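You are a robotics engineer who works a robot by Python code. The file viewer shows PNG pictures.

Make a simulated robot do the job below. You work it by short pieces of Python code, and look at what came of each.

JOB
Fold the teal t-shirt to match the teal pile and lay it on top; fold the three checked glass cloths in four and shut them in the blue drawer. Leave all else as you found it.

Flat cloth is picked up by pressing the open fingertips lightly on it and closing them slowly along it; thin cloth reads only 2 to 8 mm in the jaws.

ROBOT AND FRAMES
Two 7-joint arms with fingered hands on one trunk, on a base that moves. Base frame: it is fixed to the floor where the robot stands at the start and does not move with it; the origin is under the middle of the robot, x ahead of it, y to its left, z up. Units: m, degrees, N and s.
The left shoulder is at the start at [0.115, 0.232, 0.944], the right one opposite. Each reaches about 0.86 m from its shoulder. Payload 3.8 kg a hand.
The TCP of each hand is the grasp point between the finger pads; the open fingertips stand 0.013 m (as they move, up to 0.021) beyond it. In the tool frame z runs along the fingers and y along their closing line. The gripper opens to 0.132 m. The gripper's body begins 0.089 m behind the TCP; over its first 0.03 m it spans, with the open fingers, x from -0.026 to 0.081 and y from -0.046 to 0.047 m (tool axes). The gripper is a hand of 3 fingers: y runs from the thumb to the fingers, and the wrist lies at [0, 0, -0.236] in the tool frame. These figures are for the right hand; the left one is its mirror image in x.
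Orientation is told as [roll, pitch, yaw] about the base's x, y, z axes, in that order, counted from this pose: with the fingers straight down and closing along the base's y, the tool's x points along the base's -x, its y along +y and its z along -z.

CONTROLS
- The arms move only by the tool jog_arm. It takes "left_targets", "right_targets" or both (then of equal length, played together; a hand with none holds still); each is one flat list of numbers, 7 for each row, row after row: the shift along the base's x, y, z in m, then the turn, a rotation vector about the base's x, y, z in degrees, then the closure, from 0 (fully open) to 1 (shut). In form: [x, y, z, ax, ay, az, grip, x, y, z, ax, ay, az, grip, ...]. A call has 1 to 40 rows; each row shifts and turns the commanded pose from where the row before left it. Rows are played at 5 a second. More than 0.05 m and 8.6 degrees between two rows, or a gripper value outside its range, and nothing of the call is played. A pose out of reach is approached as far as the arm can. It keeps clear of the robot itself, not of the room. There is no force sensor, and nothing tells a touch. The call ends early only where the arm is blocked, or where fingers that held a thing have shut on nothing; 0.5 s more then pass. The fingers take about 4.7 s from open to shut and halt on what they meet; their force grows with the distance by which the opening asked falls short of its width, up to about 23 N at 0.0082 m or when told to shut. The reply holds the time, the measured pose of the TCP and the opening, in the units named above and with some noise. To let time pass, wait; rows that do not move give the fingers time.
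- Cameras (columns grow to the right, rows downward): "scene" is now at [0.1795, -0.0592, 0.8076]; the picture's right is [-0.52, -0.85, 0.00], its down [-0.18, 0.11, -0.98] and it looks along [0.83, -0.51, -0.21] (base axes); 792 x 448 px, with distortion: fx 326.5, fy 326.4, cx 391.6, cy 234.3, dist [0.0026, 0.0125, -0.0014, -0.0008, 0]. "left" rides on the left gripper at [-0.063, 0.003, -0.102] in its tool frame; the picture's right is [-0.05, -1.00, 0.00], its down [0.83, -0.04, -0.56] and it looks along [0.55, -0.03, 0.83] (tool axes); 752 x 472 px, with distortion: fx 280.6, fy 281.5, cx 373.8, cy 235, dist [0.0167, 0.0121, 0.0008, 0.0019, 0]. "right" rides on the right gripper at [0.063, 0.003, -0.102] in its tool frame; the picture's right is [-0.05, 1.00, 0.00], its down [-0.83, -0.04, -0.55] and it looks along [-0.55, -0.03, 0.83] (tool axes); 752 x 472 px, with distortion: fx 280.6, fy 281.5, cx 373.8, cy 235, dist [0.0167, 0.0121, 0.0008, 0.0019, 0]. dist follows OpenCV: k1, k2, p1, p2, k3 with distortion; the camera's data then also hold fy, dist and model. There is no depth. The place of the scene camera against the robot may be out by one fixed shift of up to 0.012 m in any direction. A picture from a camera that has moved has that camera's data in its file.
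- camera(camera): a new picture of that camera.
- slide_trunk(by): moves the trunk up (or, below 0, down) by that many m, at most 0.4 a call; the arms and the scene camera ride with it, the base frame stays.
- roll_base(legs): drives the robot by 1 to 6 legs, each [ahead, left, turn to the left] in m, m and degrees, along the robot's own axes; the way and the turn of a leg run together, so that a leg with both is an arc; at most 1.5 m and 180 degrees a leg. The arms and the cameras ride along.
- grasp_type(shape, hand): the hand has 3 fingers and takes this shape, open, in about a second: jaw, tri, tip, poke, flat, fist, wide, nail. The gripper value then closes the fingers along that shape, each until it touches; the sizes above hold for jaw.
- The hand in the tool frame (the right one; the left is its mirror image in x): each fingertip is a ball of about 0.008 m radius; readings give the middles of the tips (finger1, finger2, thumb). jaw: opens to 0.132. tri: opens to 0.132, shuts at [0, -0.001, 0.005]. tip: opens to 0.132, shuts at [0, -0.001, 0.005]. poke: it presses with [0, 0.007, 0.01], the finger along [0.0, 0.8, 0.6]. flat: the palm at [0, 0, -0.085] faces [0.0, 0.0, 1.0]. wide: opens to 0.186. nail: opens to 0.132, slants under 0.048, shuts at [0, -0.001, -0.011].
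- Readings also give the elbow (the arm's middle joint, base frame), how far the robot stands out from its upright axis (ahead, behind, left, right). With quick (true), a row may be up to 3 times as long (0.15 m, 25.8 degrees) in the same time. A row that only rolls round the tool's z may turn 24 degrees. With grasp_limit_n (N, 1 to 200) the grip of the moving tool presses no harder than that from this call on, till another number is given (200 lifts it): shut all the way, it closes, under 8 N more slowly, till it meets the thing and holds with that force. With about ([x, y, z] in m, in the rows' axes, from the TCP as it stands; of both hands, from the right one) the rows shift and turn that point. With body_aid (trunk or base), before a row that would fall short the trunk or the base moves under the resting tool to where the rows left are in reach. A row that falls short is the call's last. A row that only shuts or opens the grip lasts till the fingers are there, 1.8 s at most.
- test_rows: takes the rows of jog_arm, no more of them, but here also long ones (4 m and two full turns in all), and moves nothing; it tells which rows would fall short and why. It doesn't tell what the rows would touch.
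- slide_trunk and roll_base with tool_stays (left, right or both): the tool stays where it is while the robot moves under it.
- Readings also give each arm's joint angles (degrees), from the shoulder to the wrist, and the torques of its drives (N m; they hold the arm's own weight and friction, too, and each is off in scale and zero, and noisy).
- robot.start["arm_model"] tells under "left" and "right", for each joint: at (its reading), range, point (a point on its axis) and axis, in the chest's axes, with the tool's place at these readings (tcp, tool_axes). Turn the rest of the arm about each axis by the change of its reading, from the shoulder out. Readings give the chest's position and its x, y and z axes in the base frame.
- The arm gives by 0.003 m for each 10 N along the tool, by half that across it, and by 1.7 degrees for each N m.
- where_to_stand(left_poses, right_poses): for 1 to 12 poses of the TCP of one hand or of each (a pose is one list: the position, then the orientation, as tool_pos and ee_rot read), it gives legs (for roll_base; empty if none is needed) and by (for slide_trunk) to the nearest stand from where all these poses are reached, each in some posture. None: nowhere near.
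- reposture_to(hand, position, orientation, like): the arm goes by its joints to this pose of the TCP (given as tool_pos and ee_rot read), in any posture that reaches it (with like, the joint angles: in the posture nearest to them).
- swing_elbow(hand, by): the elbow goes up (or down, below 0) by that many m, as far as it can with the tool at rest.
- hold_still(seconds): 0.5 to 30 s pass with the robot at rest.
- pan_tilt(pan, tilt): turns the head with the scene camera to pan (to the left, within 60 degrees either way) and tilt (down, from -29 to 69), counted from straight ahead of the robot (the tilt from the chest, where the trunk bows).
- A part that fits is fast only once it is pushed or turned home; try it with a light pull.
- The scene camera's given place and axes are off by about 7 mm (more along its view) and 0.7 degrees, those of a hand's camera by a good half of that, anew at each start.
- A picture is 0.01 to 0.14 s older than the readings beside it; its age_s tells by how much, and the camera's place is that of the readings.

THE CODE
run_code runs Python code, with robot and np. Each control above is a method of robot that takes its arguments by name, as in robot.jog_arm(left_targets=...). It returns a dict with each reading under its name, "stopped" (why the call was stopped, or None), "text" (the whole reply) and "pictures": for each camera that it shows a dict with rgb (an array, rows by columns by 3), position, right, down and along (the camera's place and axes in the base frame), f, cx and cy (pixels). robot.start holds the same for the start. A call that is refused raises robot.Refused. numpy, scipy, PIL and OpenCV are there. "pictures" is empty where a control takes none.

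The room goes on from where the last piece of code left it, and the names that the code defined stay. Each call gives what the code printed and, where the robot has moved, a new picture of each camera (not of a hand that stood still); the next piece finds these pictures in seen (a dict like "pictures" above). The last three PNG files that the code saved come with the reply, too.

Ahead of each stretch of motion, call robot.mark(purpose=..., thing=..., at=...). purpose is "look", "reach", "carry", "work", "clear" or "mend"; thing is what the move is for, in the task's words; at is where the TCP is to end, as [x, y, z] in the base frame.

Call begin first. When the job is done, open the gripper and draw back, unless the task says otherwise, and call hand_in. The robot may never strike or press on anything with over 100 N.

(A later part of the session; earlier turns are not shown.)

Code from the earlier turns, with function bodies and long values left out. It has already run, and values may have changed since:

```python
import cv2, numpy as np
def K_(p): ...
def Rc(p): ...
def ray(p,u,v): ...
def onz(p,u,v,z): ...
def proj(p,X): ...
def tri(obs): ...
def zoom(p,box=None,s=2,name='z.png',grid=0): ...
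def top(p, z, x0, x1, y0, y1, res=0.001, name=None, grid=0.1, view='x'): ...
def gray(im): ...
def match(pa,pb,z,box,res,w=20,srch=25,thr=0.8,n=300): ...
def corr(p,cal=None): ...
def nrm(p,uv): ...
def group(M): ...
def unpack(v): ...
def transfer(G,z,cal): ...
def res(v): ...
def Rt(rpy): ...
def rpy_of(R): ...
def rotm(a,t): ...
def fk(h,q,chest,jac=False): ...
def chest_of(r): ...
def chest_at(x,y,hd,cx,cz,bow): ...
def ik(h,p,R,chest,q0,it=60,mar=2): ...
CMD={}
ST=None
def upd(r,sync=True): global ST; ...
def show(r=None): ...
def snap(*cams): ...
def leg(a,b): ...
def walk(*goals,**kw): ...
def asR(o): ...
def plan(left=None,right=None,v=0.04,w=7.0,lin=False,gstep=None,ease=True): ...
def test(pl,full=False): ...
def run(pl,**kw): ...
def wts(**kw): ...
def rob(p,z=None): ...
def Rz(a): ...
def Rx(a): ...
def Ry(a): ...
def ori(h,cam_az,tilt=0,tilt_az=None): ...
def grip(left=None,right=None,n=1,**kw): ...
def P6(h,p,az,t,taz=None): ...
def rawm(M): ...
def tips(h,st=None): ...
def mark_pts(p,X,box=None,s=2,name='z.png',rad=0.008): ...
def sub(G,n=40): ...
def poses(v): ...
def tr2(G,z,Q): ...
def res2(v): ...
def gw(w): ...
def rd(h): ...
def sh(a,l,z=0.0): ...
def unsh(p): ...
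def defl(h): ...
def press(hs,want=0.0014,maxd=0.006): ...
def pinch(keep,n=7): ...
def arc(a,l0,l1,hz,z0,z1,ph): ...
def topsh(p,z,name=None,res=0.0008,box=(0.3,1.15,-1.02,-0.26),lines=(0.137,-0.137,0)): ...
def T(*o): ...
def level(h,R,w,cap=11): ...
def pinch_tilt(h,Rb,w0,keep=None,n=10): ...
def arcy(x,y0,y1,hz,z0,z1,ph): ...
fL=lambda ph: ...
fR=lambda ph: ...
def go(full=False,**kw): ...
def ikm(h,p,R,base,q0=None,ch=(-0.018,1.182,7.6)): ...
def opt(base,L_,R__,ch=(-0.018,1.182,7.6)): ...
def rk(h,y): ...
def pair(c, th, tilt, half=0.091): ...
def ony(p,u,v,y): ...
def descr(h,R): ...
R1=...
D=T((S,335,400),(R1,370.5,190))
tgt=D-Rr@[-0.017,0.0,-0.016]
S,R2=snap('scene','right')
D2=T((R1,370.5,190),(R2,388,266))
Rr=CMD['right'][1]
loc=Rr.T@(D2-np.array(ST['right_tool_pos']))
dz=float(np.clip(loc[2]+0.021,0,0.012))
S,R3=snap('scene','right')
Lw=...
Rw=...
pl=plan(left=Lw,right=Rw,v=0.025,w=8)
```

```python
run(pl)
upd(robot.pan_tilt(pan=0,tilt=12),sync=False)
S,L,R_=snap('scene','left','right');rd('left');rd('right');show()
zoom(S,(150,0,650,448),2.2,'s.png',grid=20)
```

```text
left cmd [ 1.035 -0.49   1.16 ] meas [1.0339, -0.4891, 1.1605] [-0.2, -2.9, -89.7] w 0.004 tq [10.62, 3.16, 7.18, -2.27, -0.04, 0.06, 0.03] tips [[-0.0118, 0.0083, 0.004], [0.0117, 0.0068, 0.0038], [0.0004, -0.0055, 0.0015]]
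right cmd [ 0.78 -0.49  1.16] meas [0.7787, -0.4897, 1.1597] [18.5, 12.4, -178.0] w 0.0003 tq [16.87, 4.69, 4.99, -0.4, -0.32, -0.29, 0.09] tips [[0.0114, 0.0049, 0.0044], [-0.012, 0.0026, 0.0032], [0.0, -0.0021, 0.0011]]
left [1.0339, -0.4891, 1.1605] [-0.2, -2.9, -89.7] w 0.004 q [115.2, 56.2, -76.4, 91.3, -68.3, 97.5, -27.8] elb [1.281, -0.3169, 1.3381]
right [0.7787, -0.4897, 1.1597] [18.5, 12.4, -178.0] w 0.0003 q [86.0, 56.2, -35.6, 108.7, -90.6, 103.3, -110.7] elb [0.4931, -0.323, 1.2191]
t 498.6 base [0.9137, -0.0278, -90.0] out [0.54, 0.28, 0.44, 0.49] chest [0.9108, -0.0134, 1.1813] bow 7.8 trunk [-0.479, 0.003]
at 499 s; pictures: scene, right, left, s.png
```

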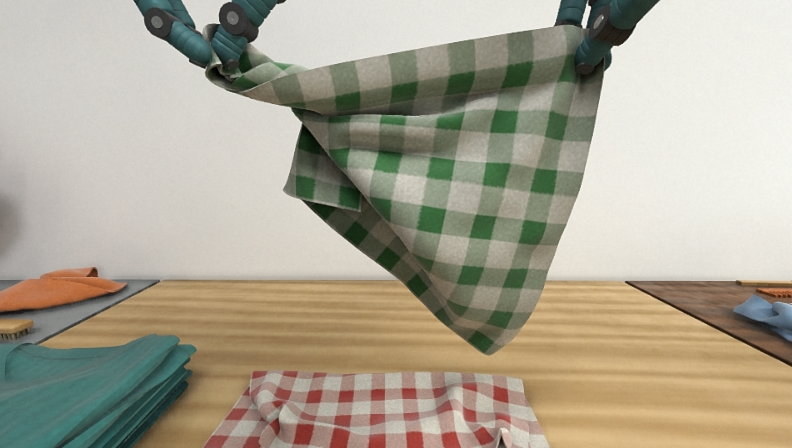

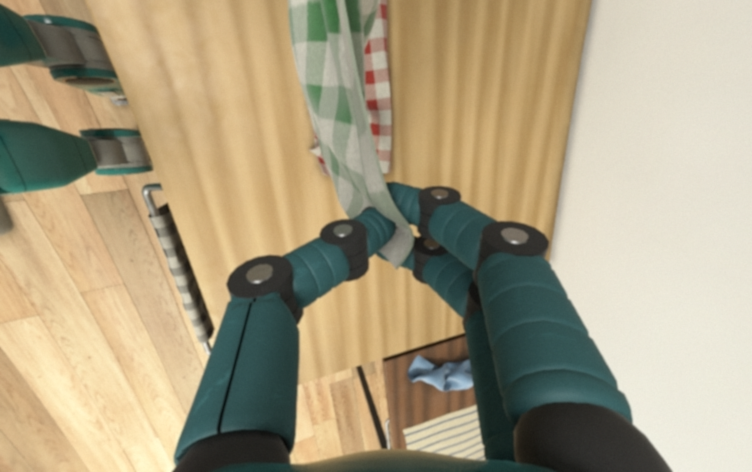

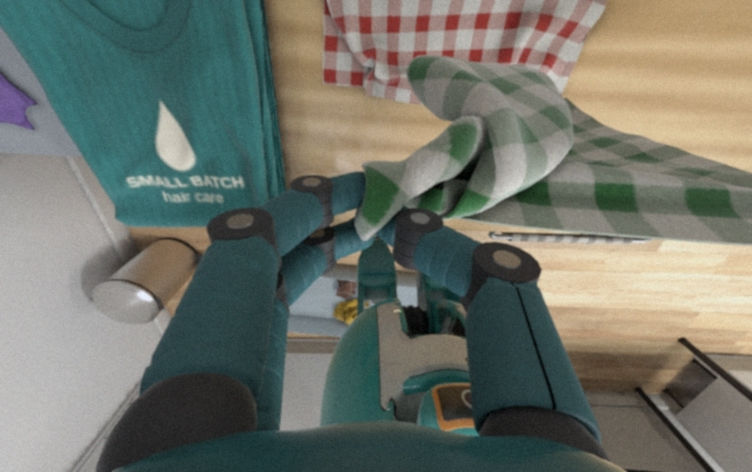

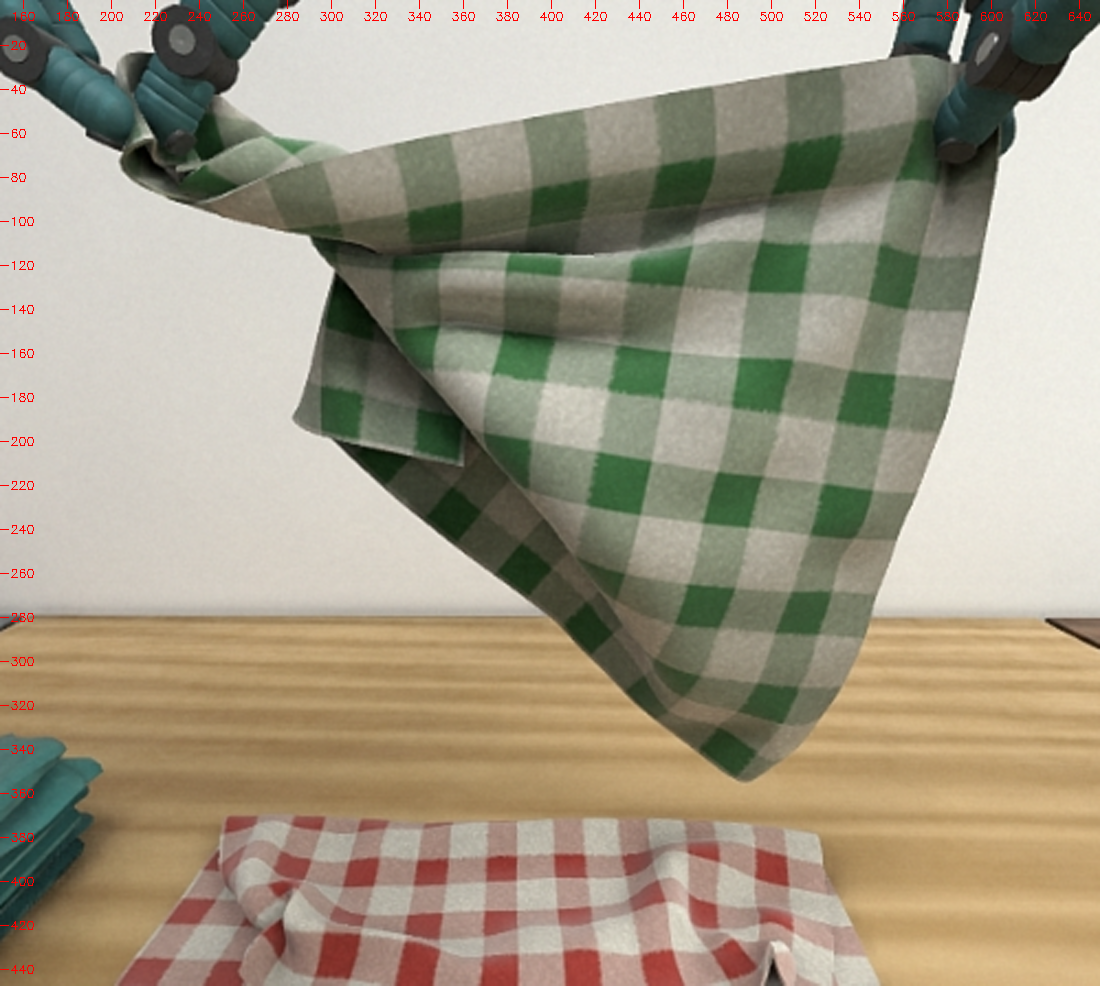

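```python
robot.mark(purpose='mend',thing='green checked glass cloth: let the twisted corner go',at=[1.06,-0.44,1.0])
Lw=[((1.0,-0.50,1.09),ori('left',-100,20,-110)),((0.965,-0.51,1.035),ori('left',-110,38,-120)),((0.97,-0.505,1.035),ori('left',-112,42,-122),gw(0.045)),((1.03,-0.45,1.03),ori('left',-125,65,-128)),((1.04,-0.44,1.01),ori('left',-130,78),gw(0.03))]
Rw=[((0.83,-0.52,1.22),ori('right',5,16,-55)),((0.88,-0.55,1.26),ori('right',10,10,-55)),None,None,None]
pl=plan(left=Lw,right=Rw,v=0.025,w=7,gstep=0.06);r=test(pl,True)
print(np.round(np.linalg.norm(pl['left'][1]-pl['right'][1],axis=1),3))
if 'every row' in r['text']:
    run(pl);upd(robot.pan_tilt(pan=0,tilt=4),sync=False)
    S,L,R_=snap('scene','left','right');show();rd('right')
    zoom(S,(280,0,580,448),2.4,'s.png',grid=20)
```

```text
19 rows; left hand would fall short: row 17 (row 17: joint 4 at its end (1 is at the shoulder); short by 0.013 m and 6.0 degrees; another posture of the arm reaches the last pose; with body_aid the robot looks for a place from which the rows are in reach)
left fingertips at the last pose, as now bent (base frame): [[1.041, -0.449, 1.021], [1.043, -0.445, 0.998], [1.035, -0.437, 1.01]]
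right fingertips at the last pose, as now bent (base frame): [[0.892, -0.553, 1.258], [0.868, -0.555, 1.256], [0.879, -0.548, 1.259]]
[0.255 0.244 0.227 0.218 0.215 0.22  0.235 0.244 0.244 0.244 0.245 0.245 0.246 0.247 0.255 0.271 0.287 0.297 0.31  0.317]
at 499 s; pictures: scene
```

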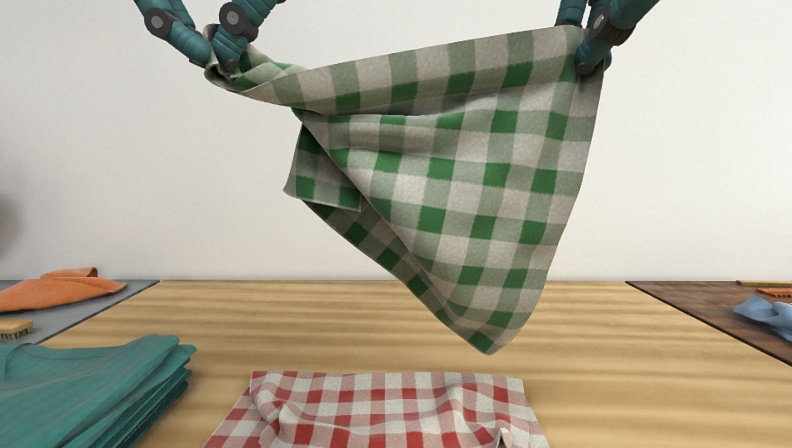

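```python
Lw=[((1.0,-0.525,1.09),ori('left',-100,20,-110)),((0.965,-0.55,1.04),ori('left',-110,38,-120)),((0.97,-0.547,1.04),ori('left',-112,42,-122),gw(0.045)),((1.02,-0.505,1.03),ori('left',-125,60,-128)),((1.025,-0.50,1.015),ori('left',-132,74),gw(0.03))]
Rw=[((0.83,-0.54,1.22),ori('right',5,16,-55)),((0.88,-0.59,1.265),ori('right',10,10,-55)),None,None,None]
pl=plan(left=Lw,right=Rw,v=0.025,w=7,gstep=0.06);r=test(pl,True)
if 'every row' in r['text']:
    run(pl);upd(robot.pan_tilt(pan=0,tilt=4),sync=False)
    S,L,R_=snap('scene','left','right');show();rd('right')
    zoom(S,(280,0,580,448),2.4,'s.png',grid=20)
```

```text
19 rows; every row is in reach
left fingertips at the last pose, as now bent (base frame): [[1.025, -0.51, 1.026], [1.029, -0.505, 1.003], [1.02, -0.497, 1.015]]
right fingertips at the last pose, as now bent (base frame): [[0.892, -0.593, 1.263], [0.868, -0.595, 1.261], [0.879, -0.588, 1.264]]
left [1.0242, -0.5, 1.0154] [0.5, -73.7, -132.6] w 0.0306 q [36.9, 70.7, -42.7, 132.8, -162.4, 27.7, -35.1] elb [1.433, -0.179, 1.09]
right [0.8794, -0.5902, 1.2646] [9.1, 4.4, -169.6] w 0.0001 q [123.2, 26.4, -65.0, 35.6, -82.4, 107.3, -150.0] elb [0.7071, -0.338, 1.3569]
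t 507.6 base [0.9137, -0.0278, -90.0] out [0.61, 0.28, 0.59, 0.3] chest [0.9109, -0.0129, 1.1819] bow 7.6 trunk [-0.479, 0.003]
right cmd [ 0.88  -0.59   1.265] meas [0.8794, -0.5902, 1.2646] [9.1, 4.4, -169.6] w 0.0001 tq [20.61, 5.51, 3.2, 0.11, -0.16, -0.24, 0.14] tips [[0.0114, 0.0049, 0.0044], [-0.012, 0.0026, 0.0032], [0.0, -0.0021, 0.0011]]
at 508 s; pictures: scene, right, left, s.png
```

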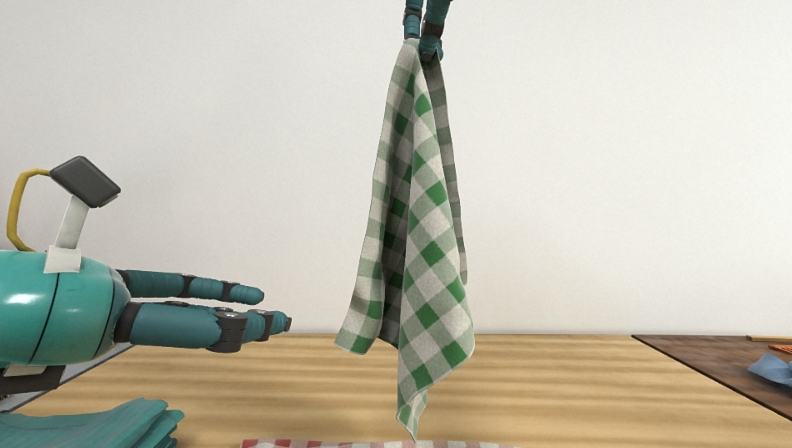

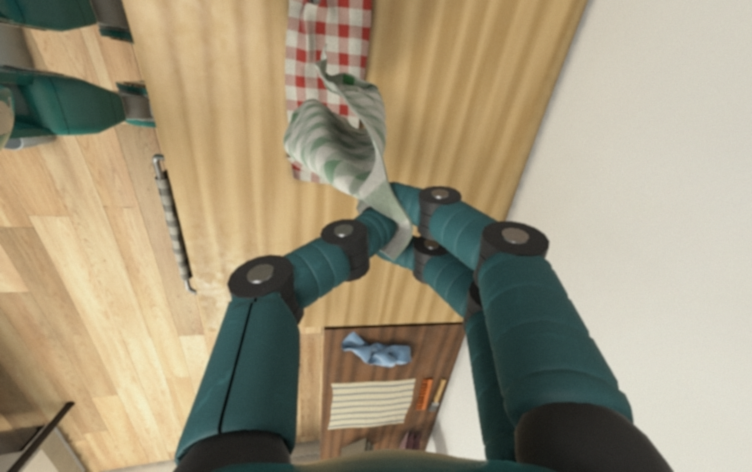

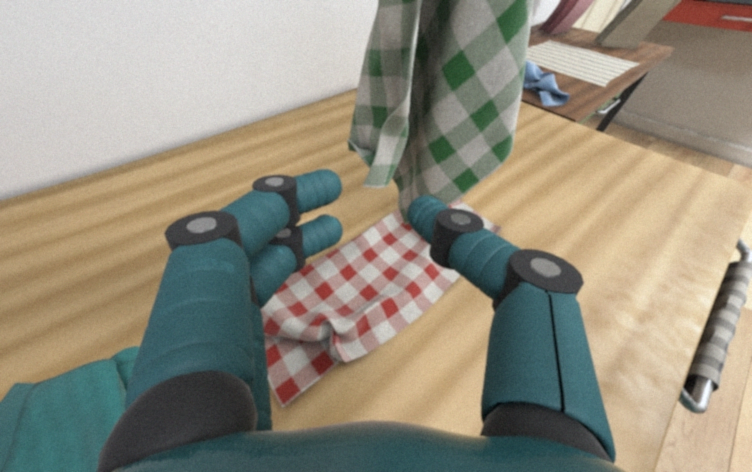

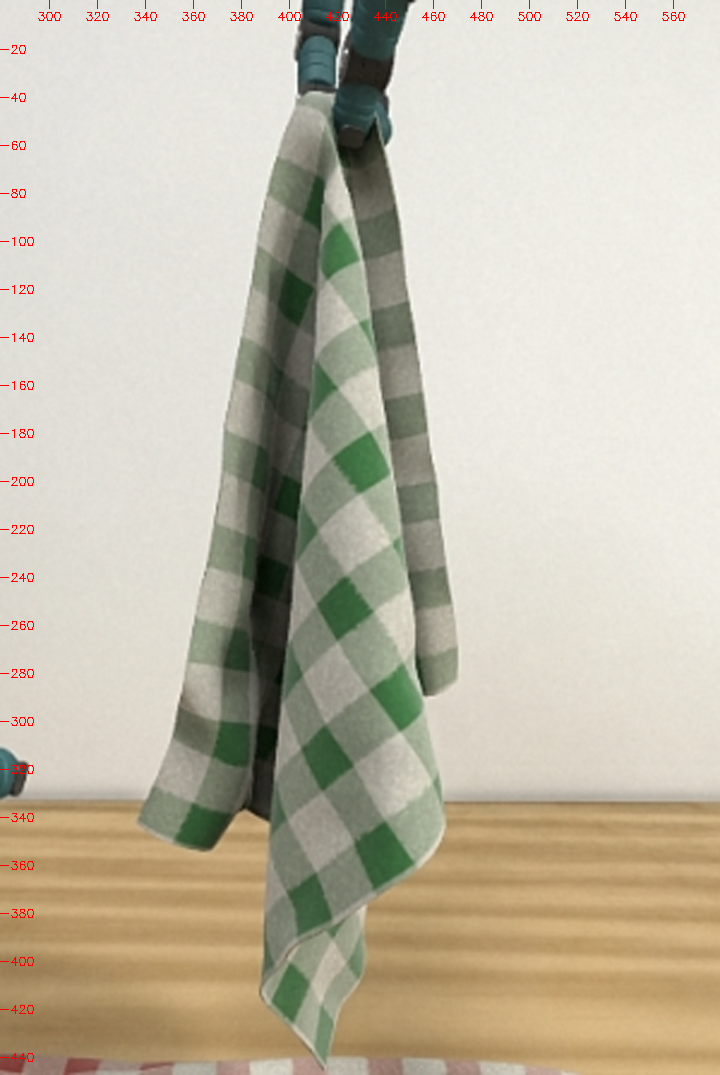

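```python
S,L=snap('scene','left')
zoom(S,(300,260,460,400),6,'s.png',grid=20);zoom(L,(320,80,460,220),6,'l.png',grid=20)
```

```text
at 511 s; pictures: s.png, l.png
```

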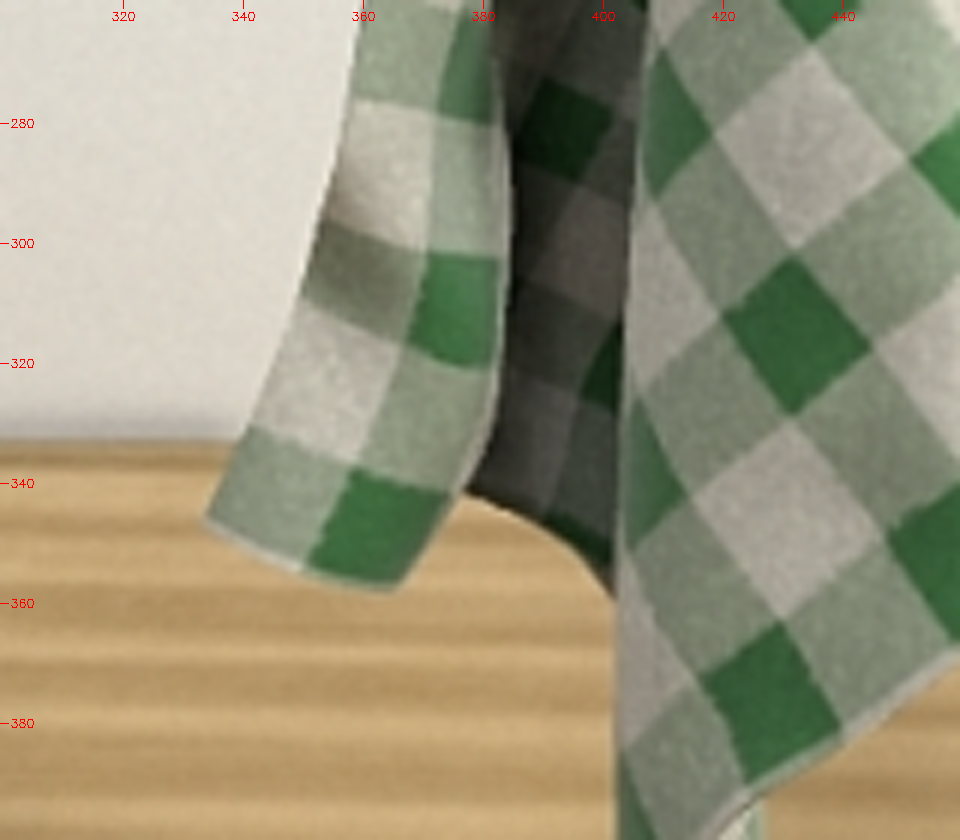

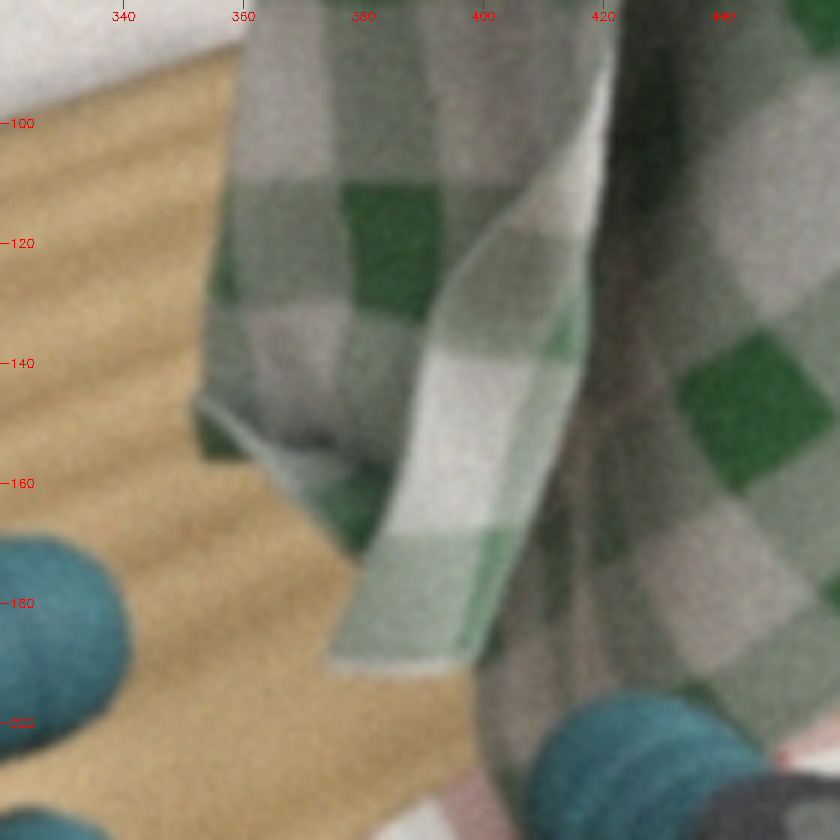

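```python
N=T((S,334,346),(L,374,190));T((S,350,354),(L,394,190));T((S,365,358),(L,398,189));T((S,341,331),(L,383,169));T((S,357,337),(L,400,168));T((S,350,309),(L,390,137));T((S,353,297),(L,399,118))
```

```text
[ 0.9675 -0.5593  0.9638] sh [ 0.601  -0.0955] [[-2.8, 4.3], [0.8, -6.1]]
[ 0.9506 -0.5533  0.9584] sh [ 0.5842 -0.0894] [[-2.7, 4.3], [0.8, -5.8]]
[ 0.9372 -0.5603  0.9495] sh [ 0.5707 -0.0962] [[-3.4, 5.7], [1.2, -7.2]]
[ 0.9598 -0.5589  0.9799] sh [ 0.5933 -0.095 ] [[-2.2, 3.9], [0.8, -5.8]]
[ 0.9435 -0.5561  0.9748] sh [ 0.5771 -0.0921] [[-2.2, 4.0], [0.8, -5.6]]
[ 0.9509 -0.5632  1.001 ] sh [ 0.5844 -0.0992] [[-1.8, 3.9], [0.8, -6.1]]
[ 0.9471 -0.5601  1.0147] sh [ 0.5806 -0.0961] [[-1.5, 3.5], [0.8, -5.8]]
at 511 s; pictures: none, as the robot has not moved
```

```python
robot.mark(purpose='reach',thing='green checked glass cloth, freed corner',at=[0.945,-0.562,0.972])
L1=L
Rl=ori('left',-158,68)
tgt=N-Rl@[0.017,0,0.025];print(tgt)
ok=go(full=True,left=[(tgt,Rl,gw(0.034))],v=0.02,w=6)
if ok:
    S,L2=snap('scene','left');show()
    zoom(S,(240,240,460,420),5,'s.png',grid=20);zoom(L2,(280,100,480,320),5,'l.png',grid=20)
```

```text
[ 0.9831 -0.553   0.9889]
6 rows; every row is in reach
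left fingertips at the last pose, as now bent (base frame): [[0.982, -0.578, 0.998], [0.99, -0.574, 0.976], [0.97, -0.532, 0.988]]
left [0.9824, -0.5525, 0.9896] [0.1, -68.1, -158.1] w 0.0335 q [97.3, 66.5, -112.8, 102.9, -133.8, -20.3, -48.3] elb [1.3571, -0.297, 1.2512]
right [0.8796, -0.5901, 1.2646] [9.1, 4.4, -169.6] w 0.0001 q [123.3, 26.4, -65.0, 35.7, -82.4, 107.4, -149.9] elb [0.707, -0.338, 1.3559]
t 512.7 base [0.9138, -0.0278, -90.0] out [0.61, 0.28, 0.53, 0.3] chest [0.911, -0.0131, 1.1816] bow 7.7 trunk [-0.479, 0.003]
at 513 s; pictures: scene, left, s.png, l.png
```

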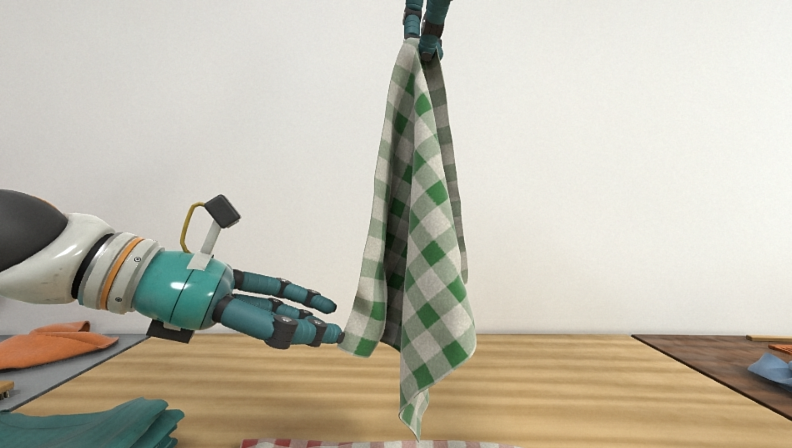

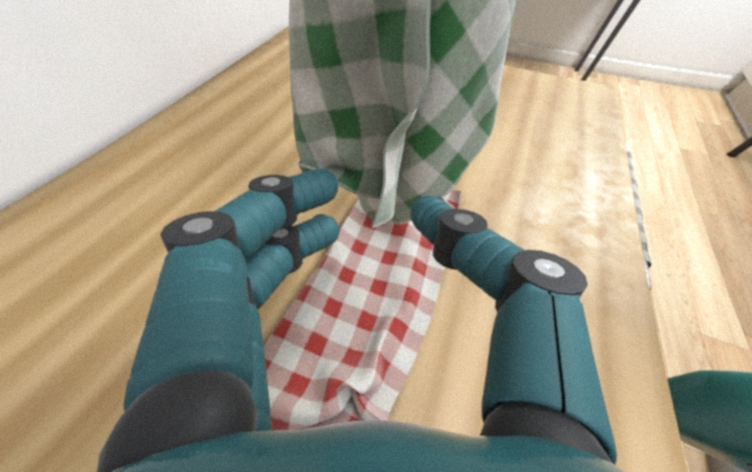

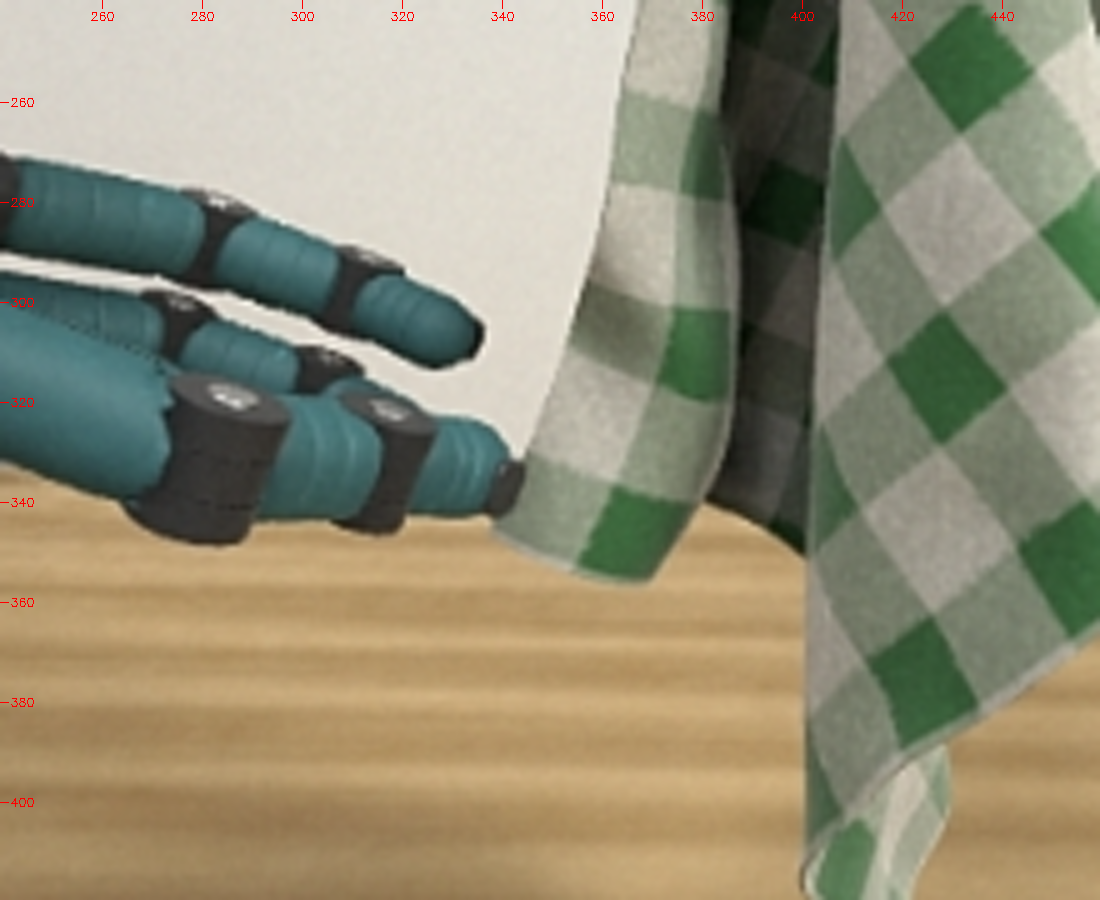

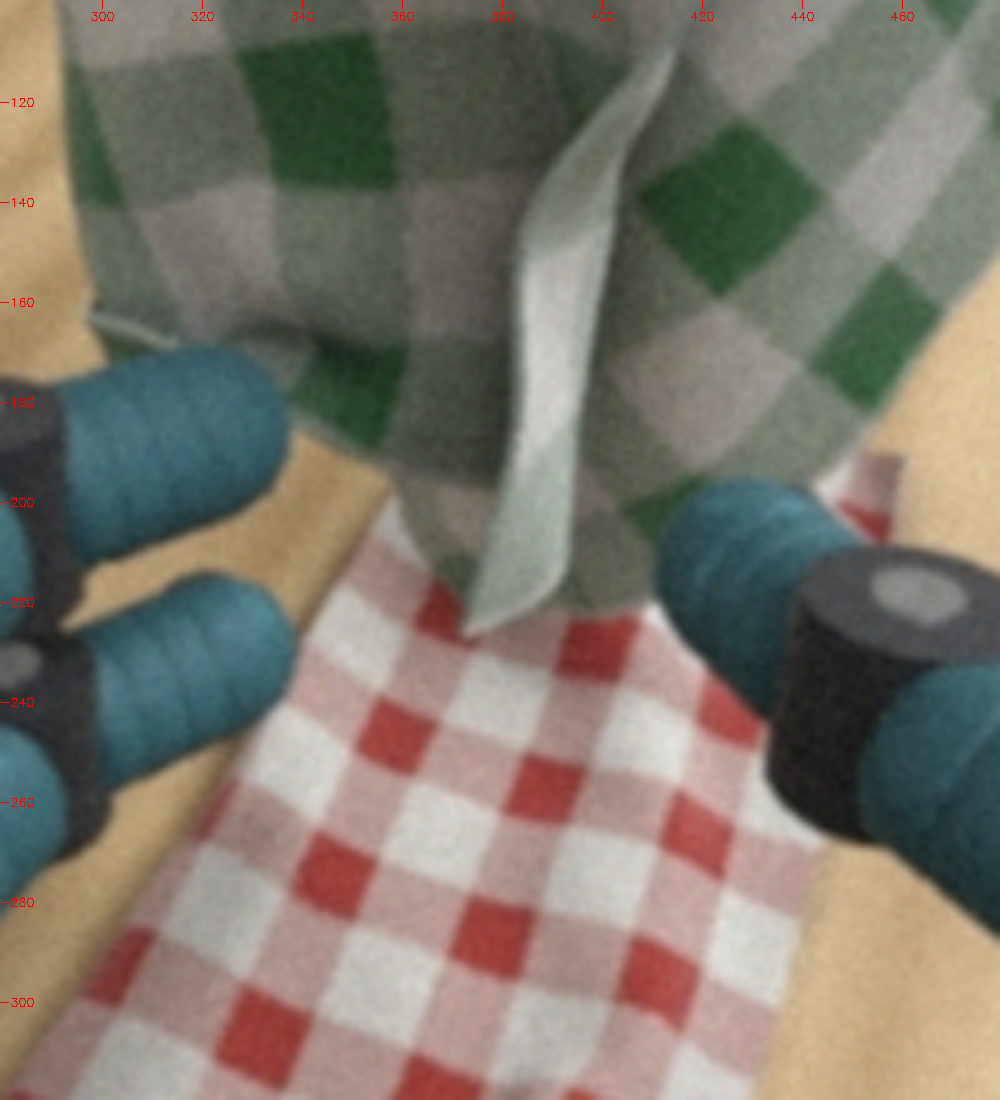

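```python
N2=T((S,338,346),(L2,373,227));Rl=CMD['left'][1]
print('tips in scene',proj(S,tips('left')))
loc=Rl.T@(N2-np.array(ST['left_tool_pos']));print(loc)
ok=go(left=[(CMD['left'][0]+Rl@(loc-[0.018,0.004,-0.018]),)],v=0.014)
S,L3=snap('scene','left');rd('left')
zoom(S,(240,240,460,420),5,'s.png',grid=20);zoom(L3,(280,120,480,340),5,'l.png',grid=20)
```

```text
[ 0.9655 -0.5595  0.9634] sh [ 0.599  -0.0957] [[-4.6, 4.2], [-0.5, -10.4]]
tips in scene [[319.5936 309.8245]
 [311.7624 331.4509]
 [323.5111 338.7192]]
[0.0175 0.0002 0.0268]
left cmd [ 0.943  -0.5652  0.9726] meas [0.9423, -0.5647, 0.9724] [0.0, -68.1, -158.1] w 0.0335 tq [11.22, 5.83, 7.83, -0.48, 0.25, -0.58, 0.0] tips [[-0.0119, 0.0241, 0.005], [0.0118, 0.024, 0.0055], [0.0004, -0.0262, 0.0043]]
at 514 s; pictures: scene, left, s.png, l.png
```

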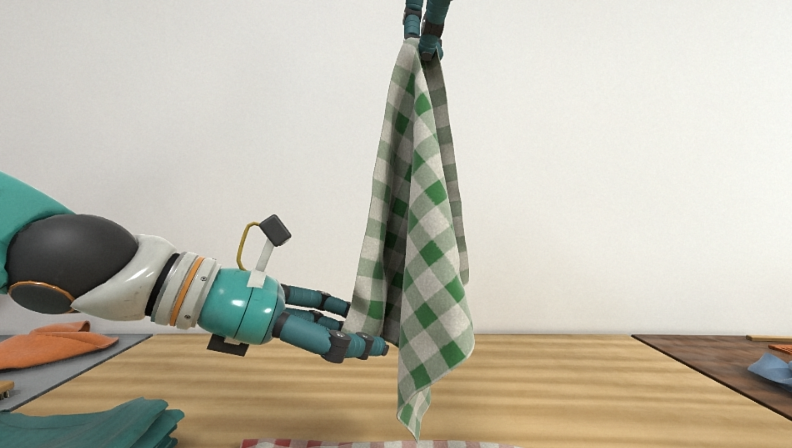

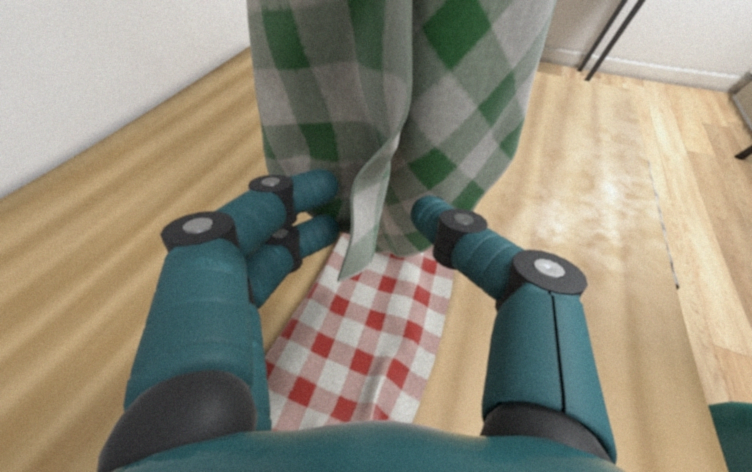

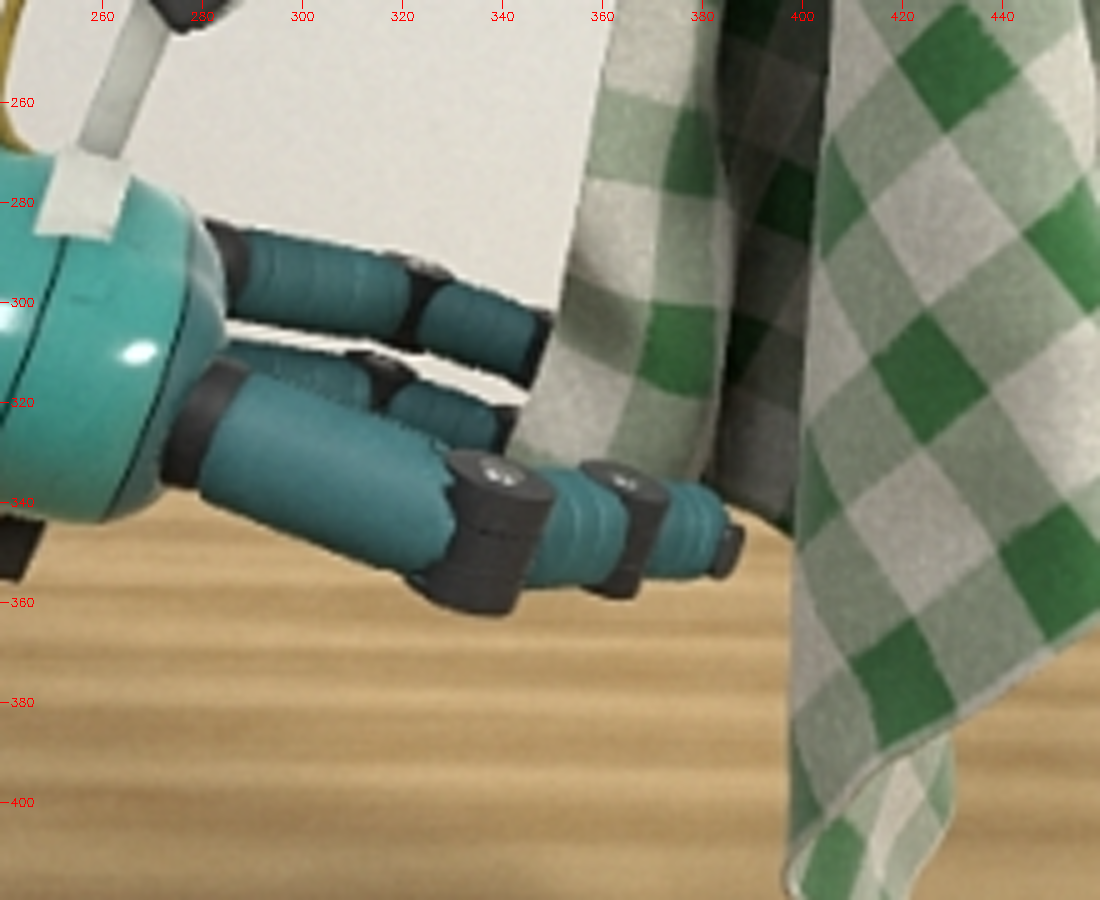

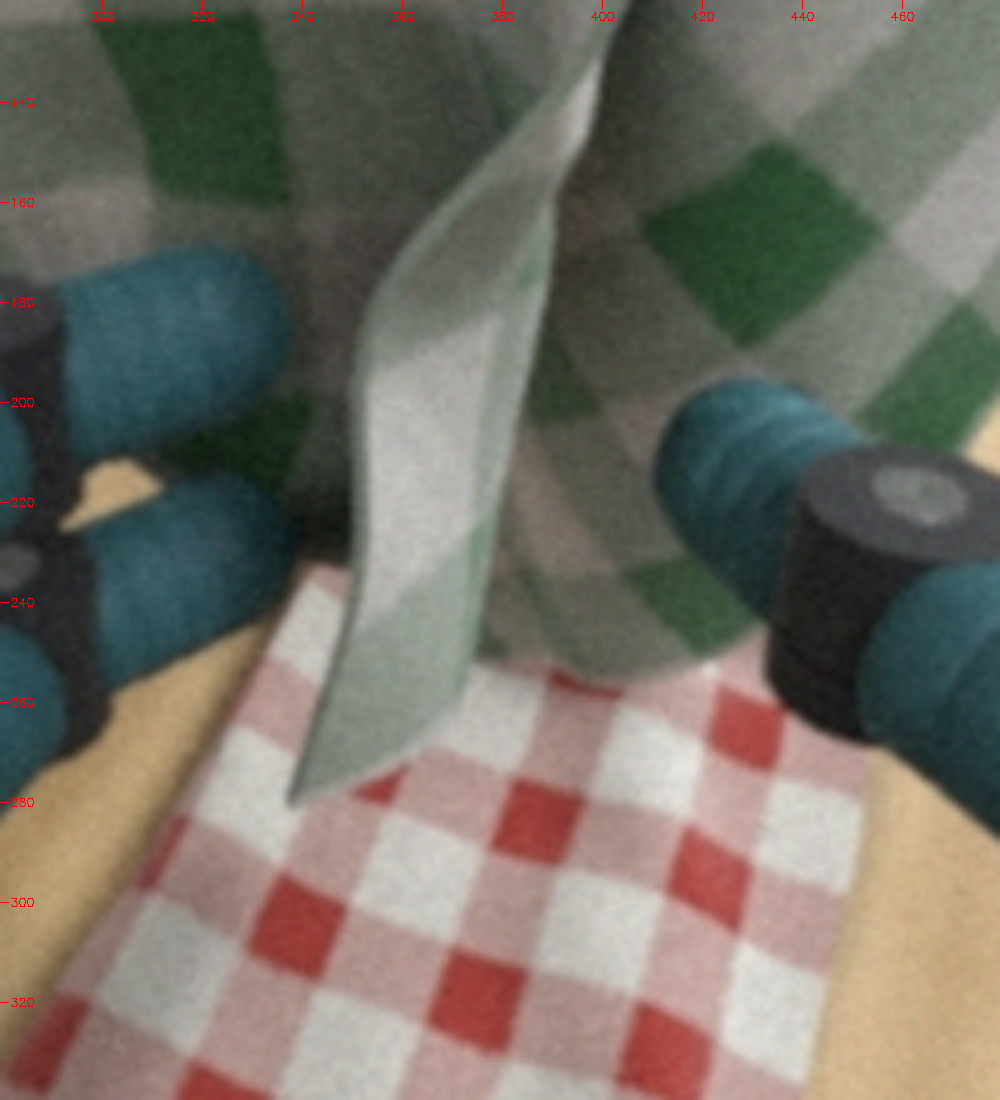

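```python
ok=go(left=[(CMD['left'][0]+Rl@[0.0,0.003,-0.008],)],v=0.008)
grip(left=1.0,n=5);grip(left=1.0)
S,L3=snap('scene','left');rd('left');show()
zoom(S,(240,240,460,420),5,'s.png',grid=20);zoom(L3,(280,120,480,340),5,'l.png',grid=20)
print(np.linalg.norm(CMD['left'][0]-CMD['right'][0]))
Lw=[((1.02,-0.55,1.02),ori('left',-155,56,-140)),((1.055,-0.52,1.08),ori('left',-166,38,-128)),((1.062,-0.49,1.14),ori('left',180,18,-125))]
Rw=[((0.835,-0.56,1.235),ori('right',6,12,-55)),((0.79,-0.52,1.19),ori('right',3,15,-55)),((0.772,-0.49,1.14),ori('right',0,18,-55))]
pl=plan(left=Lw,right=Rw,v=0.025,w=8);r=test(pl,True)
print(np.round(np.linalg.norm(pl['left'][1]-pl['right'][1],axis=1),3))
```

```text
left cmd [ 0.951  -0.5652  0.9756] meas [0.9505, -0.5648, 0.9762] [0.1, -68.1, -158.1] w 0.0 tq [11.43, 4.33, 7.23, -0.79, 0.27, -0.73, 0.01] tips [[-0.0116, 0.0045, 0.0056], [0.0122, 0.0048, 0.005], [-0.0001, -0.0049, 0.0033]]
left [0.9505, -0.5648, 0.9762] [0.1, -68.1, -158.1] w 0.0 q [94.3, 61.0, -108.9, 99.4, -131.6, -17.3, -50.3] elb [1.337, -0.3159, 1.2311]
right [0.8794, -0.5902, 1.2646] [9.1, 4.4, -169.6] w 0.0001 q [123.3, 26.5, -64.9, 35.7, -82.4, 107.4, -149.9] elb [0.7068, -0.3379, 1.3559]
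t 518.7 base [0.9137, -0.0278, -90.0] out [0.61, 0.28, 0.51, 0.3] chest [0.9109, -0.0132, 1.1817] bow 7.7 trunk [-0.479, 0.003]
0.2989992149352944
11 rows; every row is in reach
left fingertips at the last pose, as now bent (base frame): [[1.048, -0.495, 1.138], [1.072, -0.495, 1.134], [1.06, -0.486, 1.135]]
right fingertips at the last pose, as now bent (base frame): [[0.783, -0.495, 1.139], [0.759, -0.494, 1.136], [0.771, -0.488, 1.138]]
[0.299 0.296 0.29  0.286 0.284 0.283 0.285 0.287 0.286 0.287 0.289 0.29 ]
at 519 s; pictures: scene, left, s.png, l.png
```

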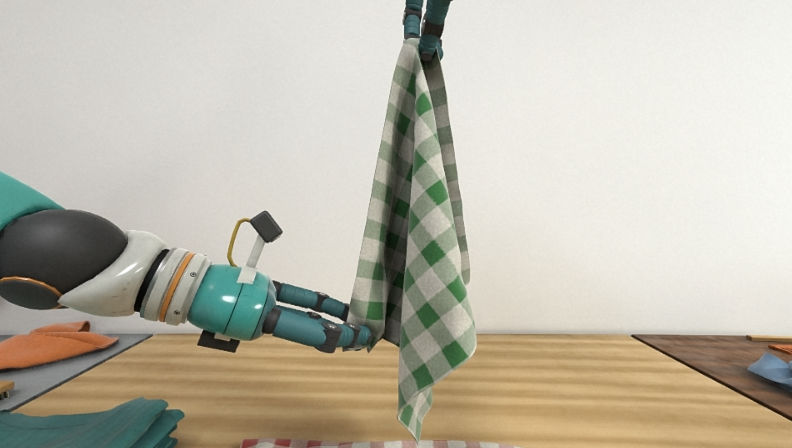

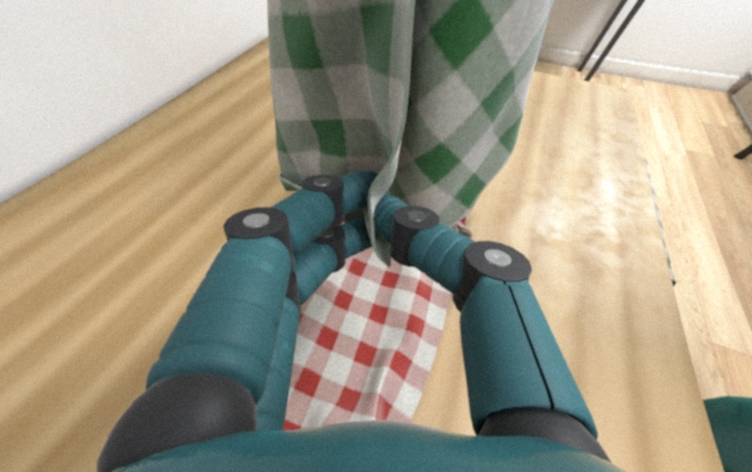

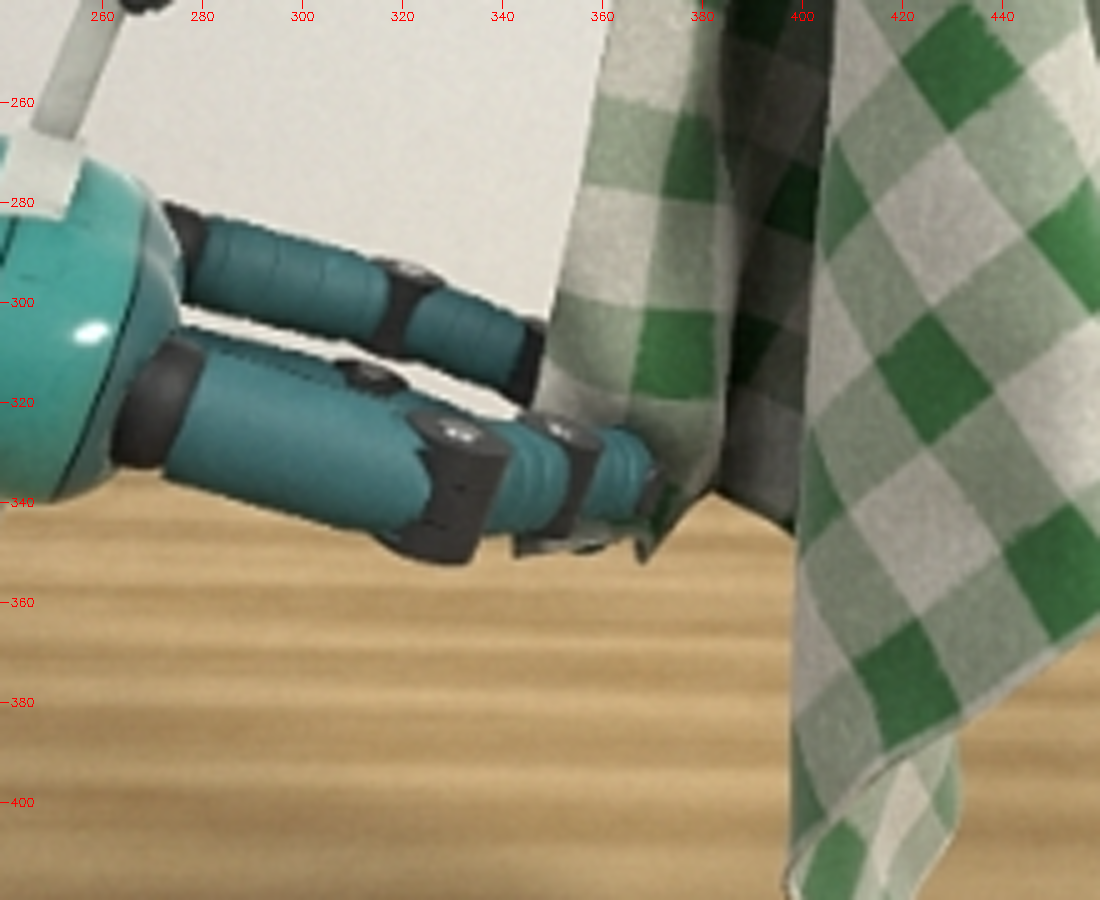

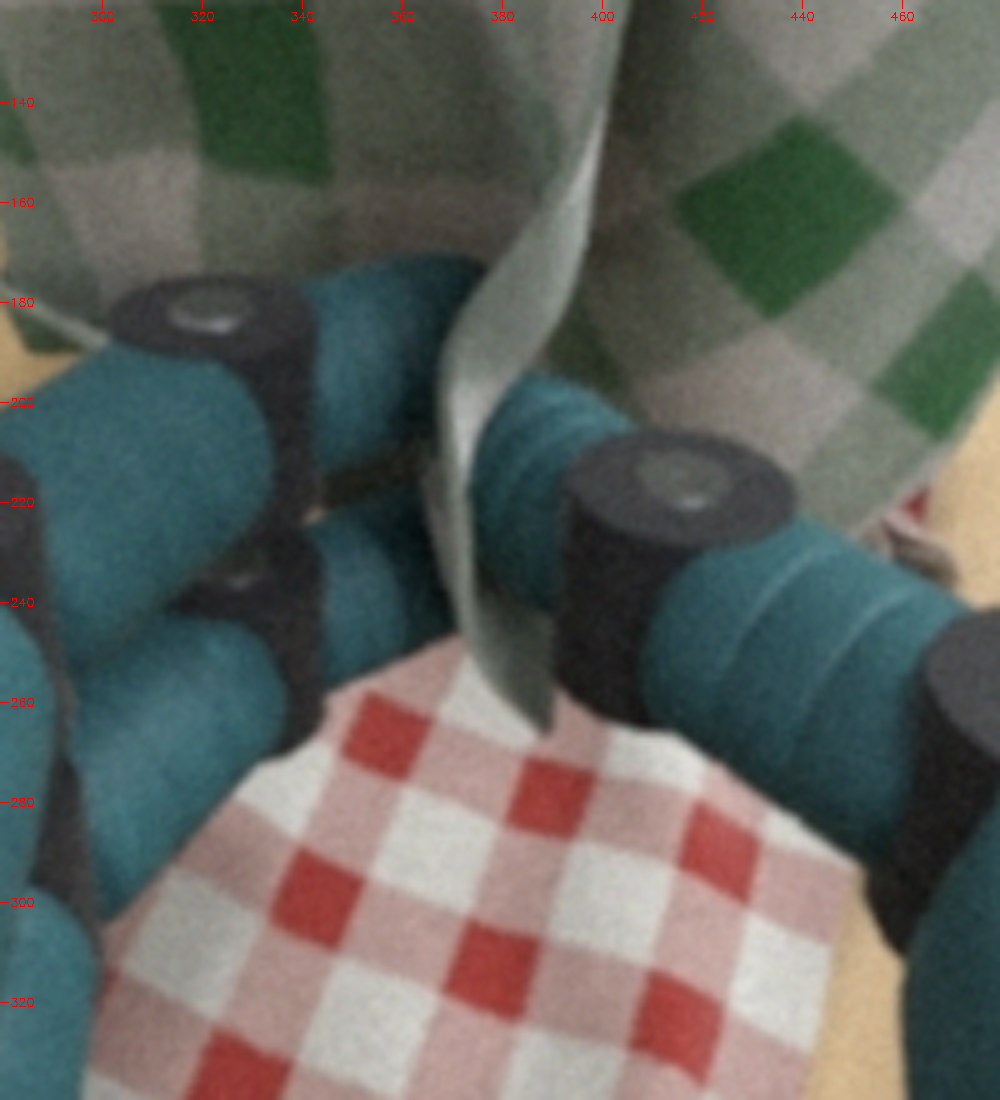

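```python
robot.mark(purpose='work',thing='green checked glass cloth: spread between the hands',at=[1.062,-0.49,1.14])
run(pl)
upd(robot.pan_tilt(pan=0,tilt=16),sync=False)
S,L,R_=snap('scene','left','right');rd('left');rd('right');show()
zoom(S,(120,0,680,448),2.2,'s.png',grid=20)
```

```text
left cmd [ 1.062 -0.49   1.14 ] meas [1.0614, -0.49, 1.1402] [15.0, -10.4, 178.5] w 0.0 tq [8.52, -0.77, 5.88, -3.2, -0.02, -0.25, 0.02] tips [[-0.0115, 0.0046, 0.0063], [0.0121, 0.0038, 0.0056], [0.0004, -0.0022, 0.0032]]
right cmd [ 0.772 -0.49   1.14 ] meas [0.7712, -0.4899, 1.1397] [15.1, 10.4, -178.5] w 0.0 tq [16.11, 4.12, 5.52, -1.33, -0.24, -0.35, 0.12] tips [[0.0114, 0.0049, 0.0044], [-0.012, 0.0026, 0.0032], [0.0, -0.0021, 0.0011]]
left [1.0614, -0.49, 1.1402] [15.0, -10.4, 178.5] w 0.0 q [144.4, 67.8, -121.8, 108.6, -56.0, 57.3, -127.7] elb [1.3139, -0.2248, 1.4249]
right [0.7712, -0.4899, 1.1397] [15.1, 10.4, -178.5] w 0.0 q [98.0, 65.3, -57.7, 107.9, -80.9, 89.6, -113.4] elb [0.4749, -0.297, 1.2772]
t 522.9 base [0.9137, -0.0278, -90.0] out [0.5, 0.28, 0.48, 0.5] chest [0.9109, -0.0135, 1.1812] bow 7.8 trunk [-0.479, 0.003]
at 523 s; pictures: scene, right, left, s.png
```

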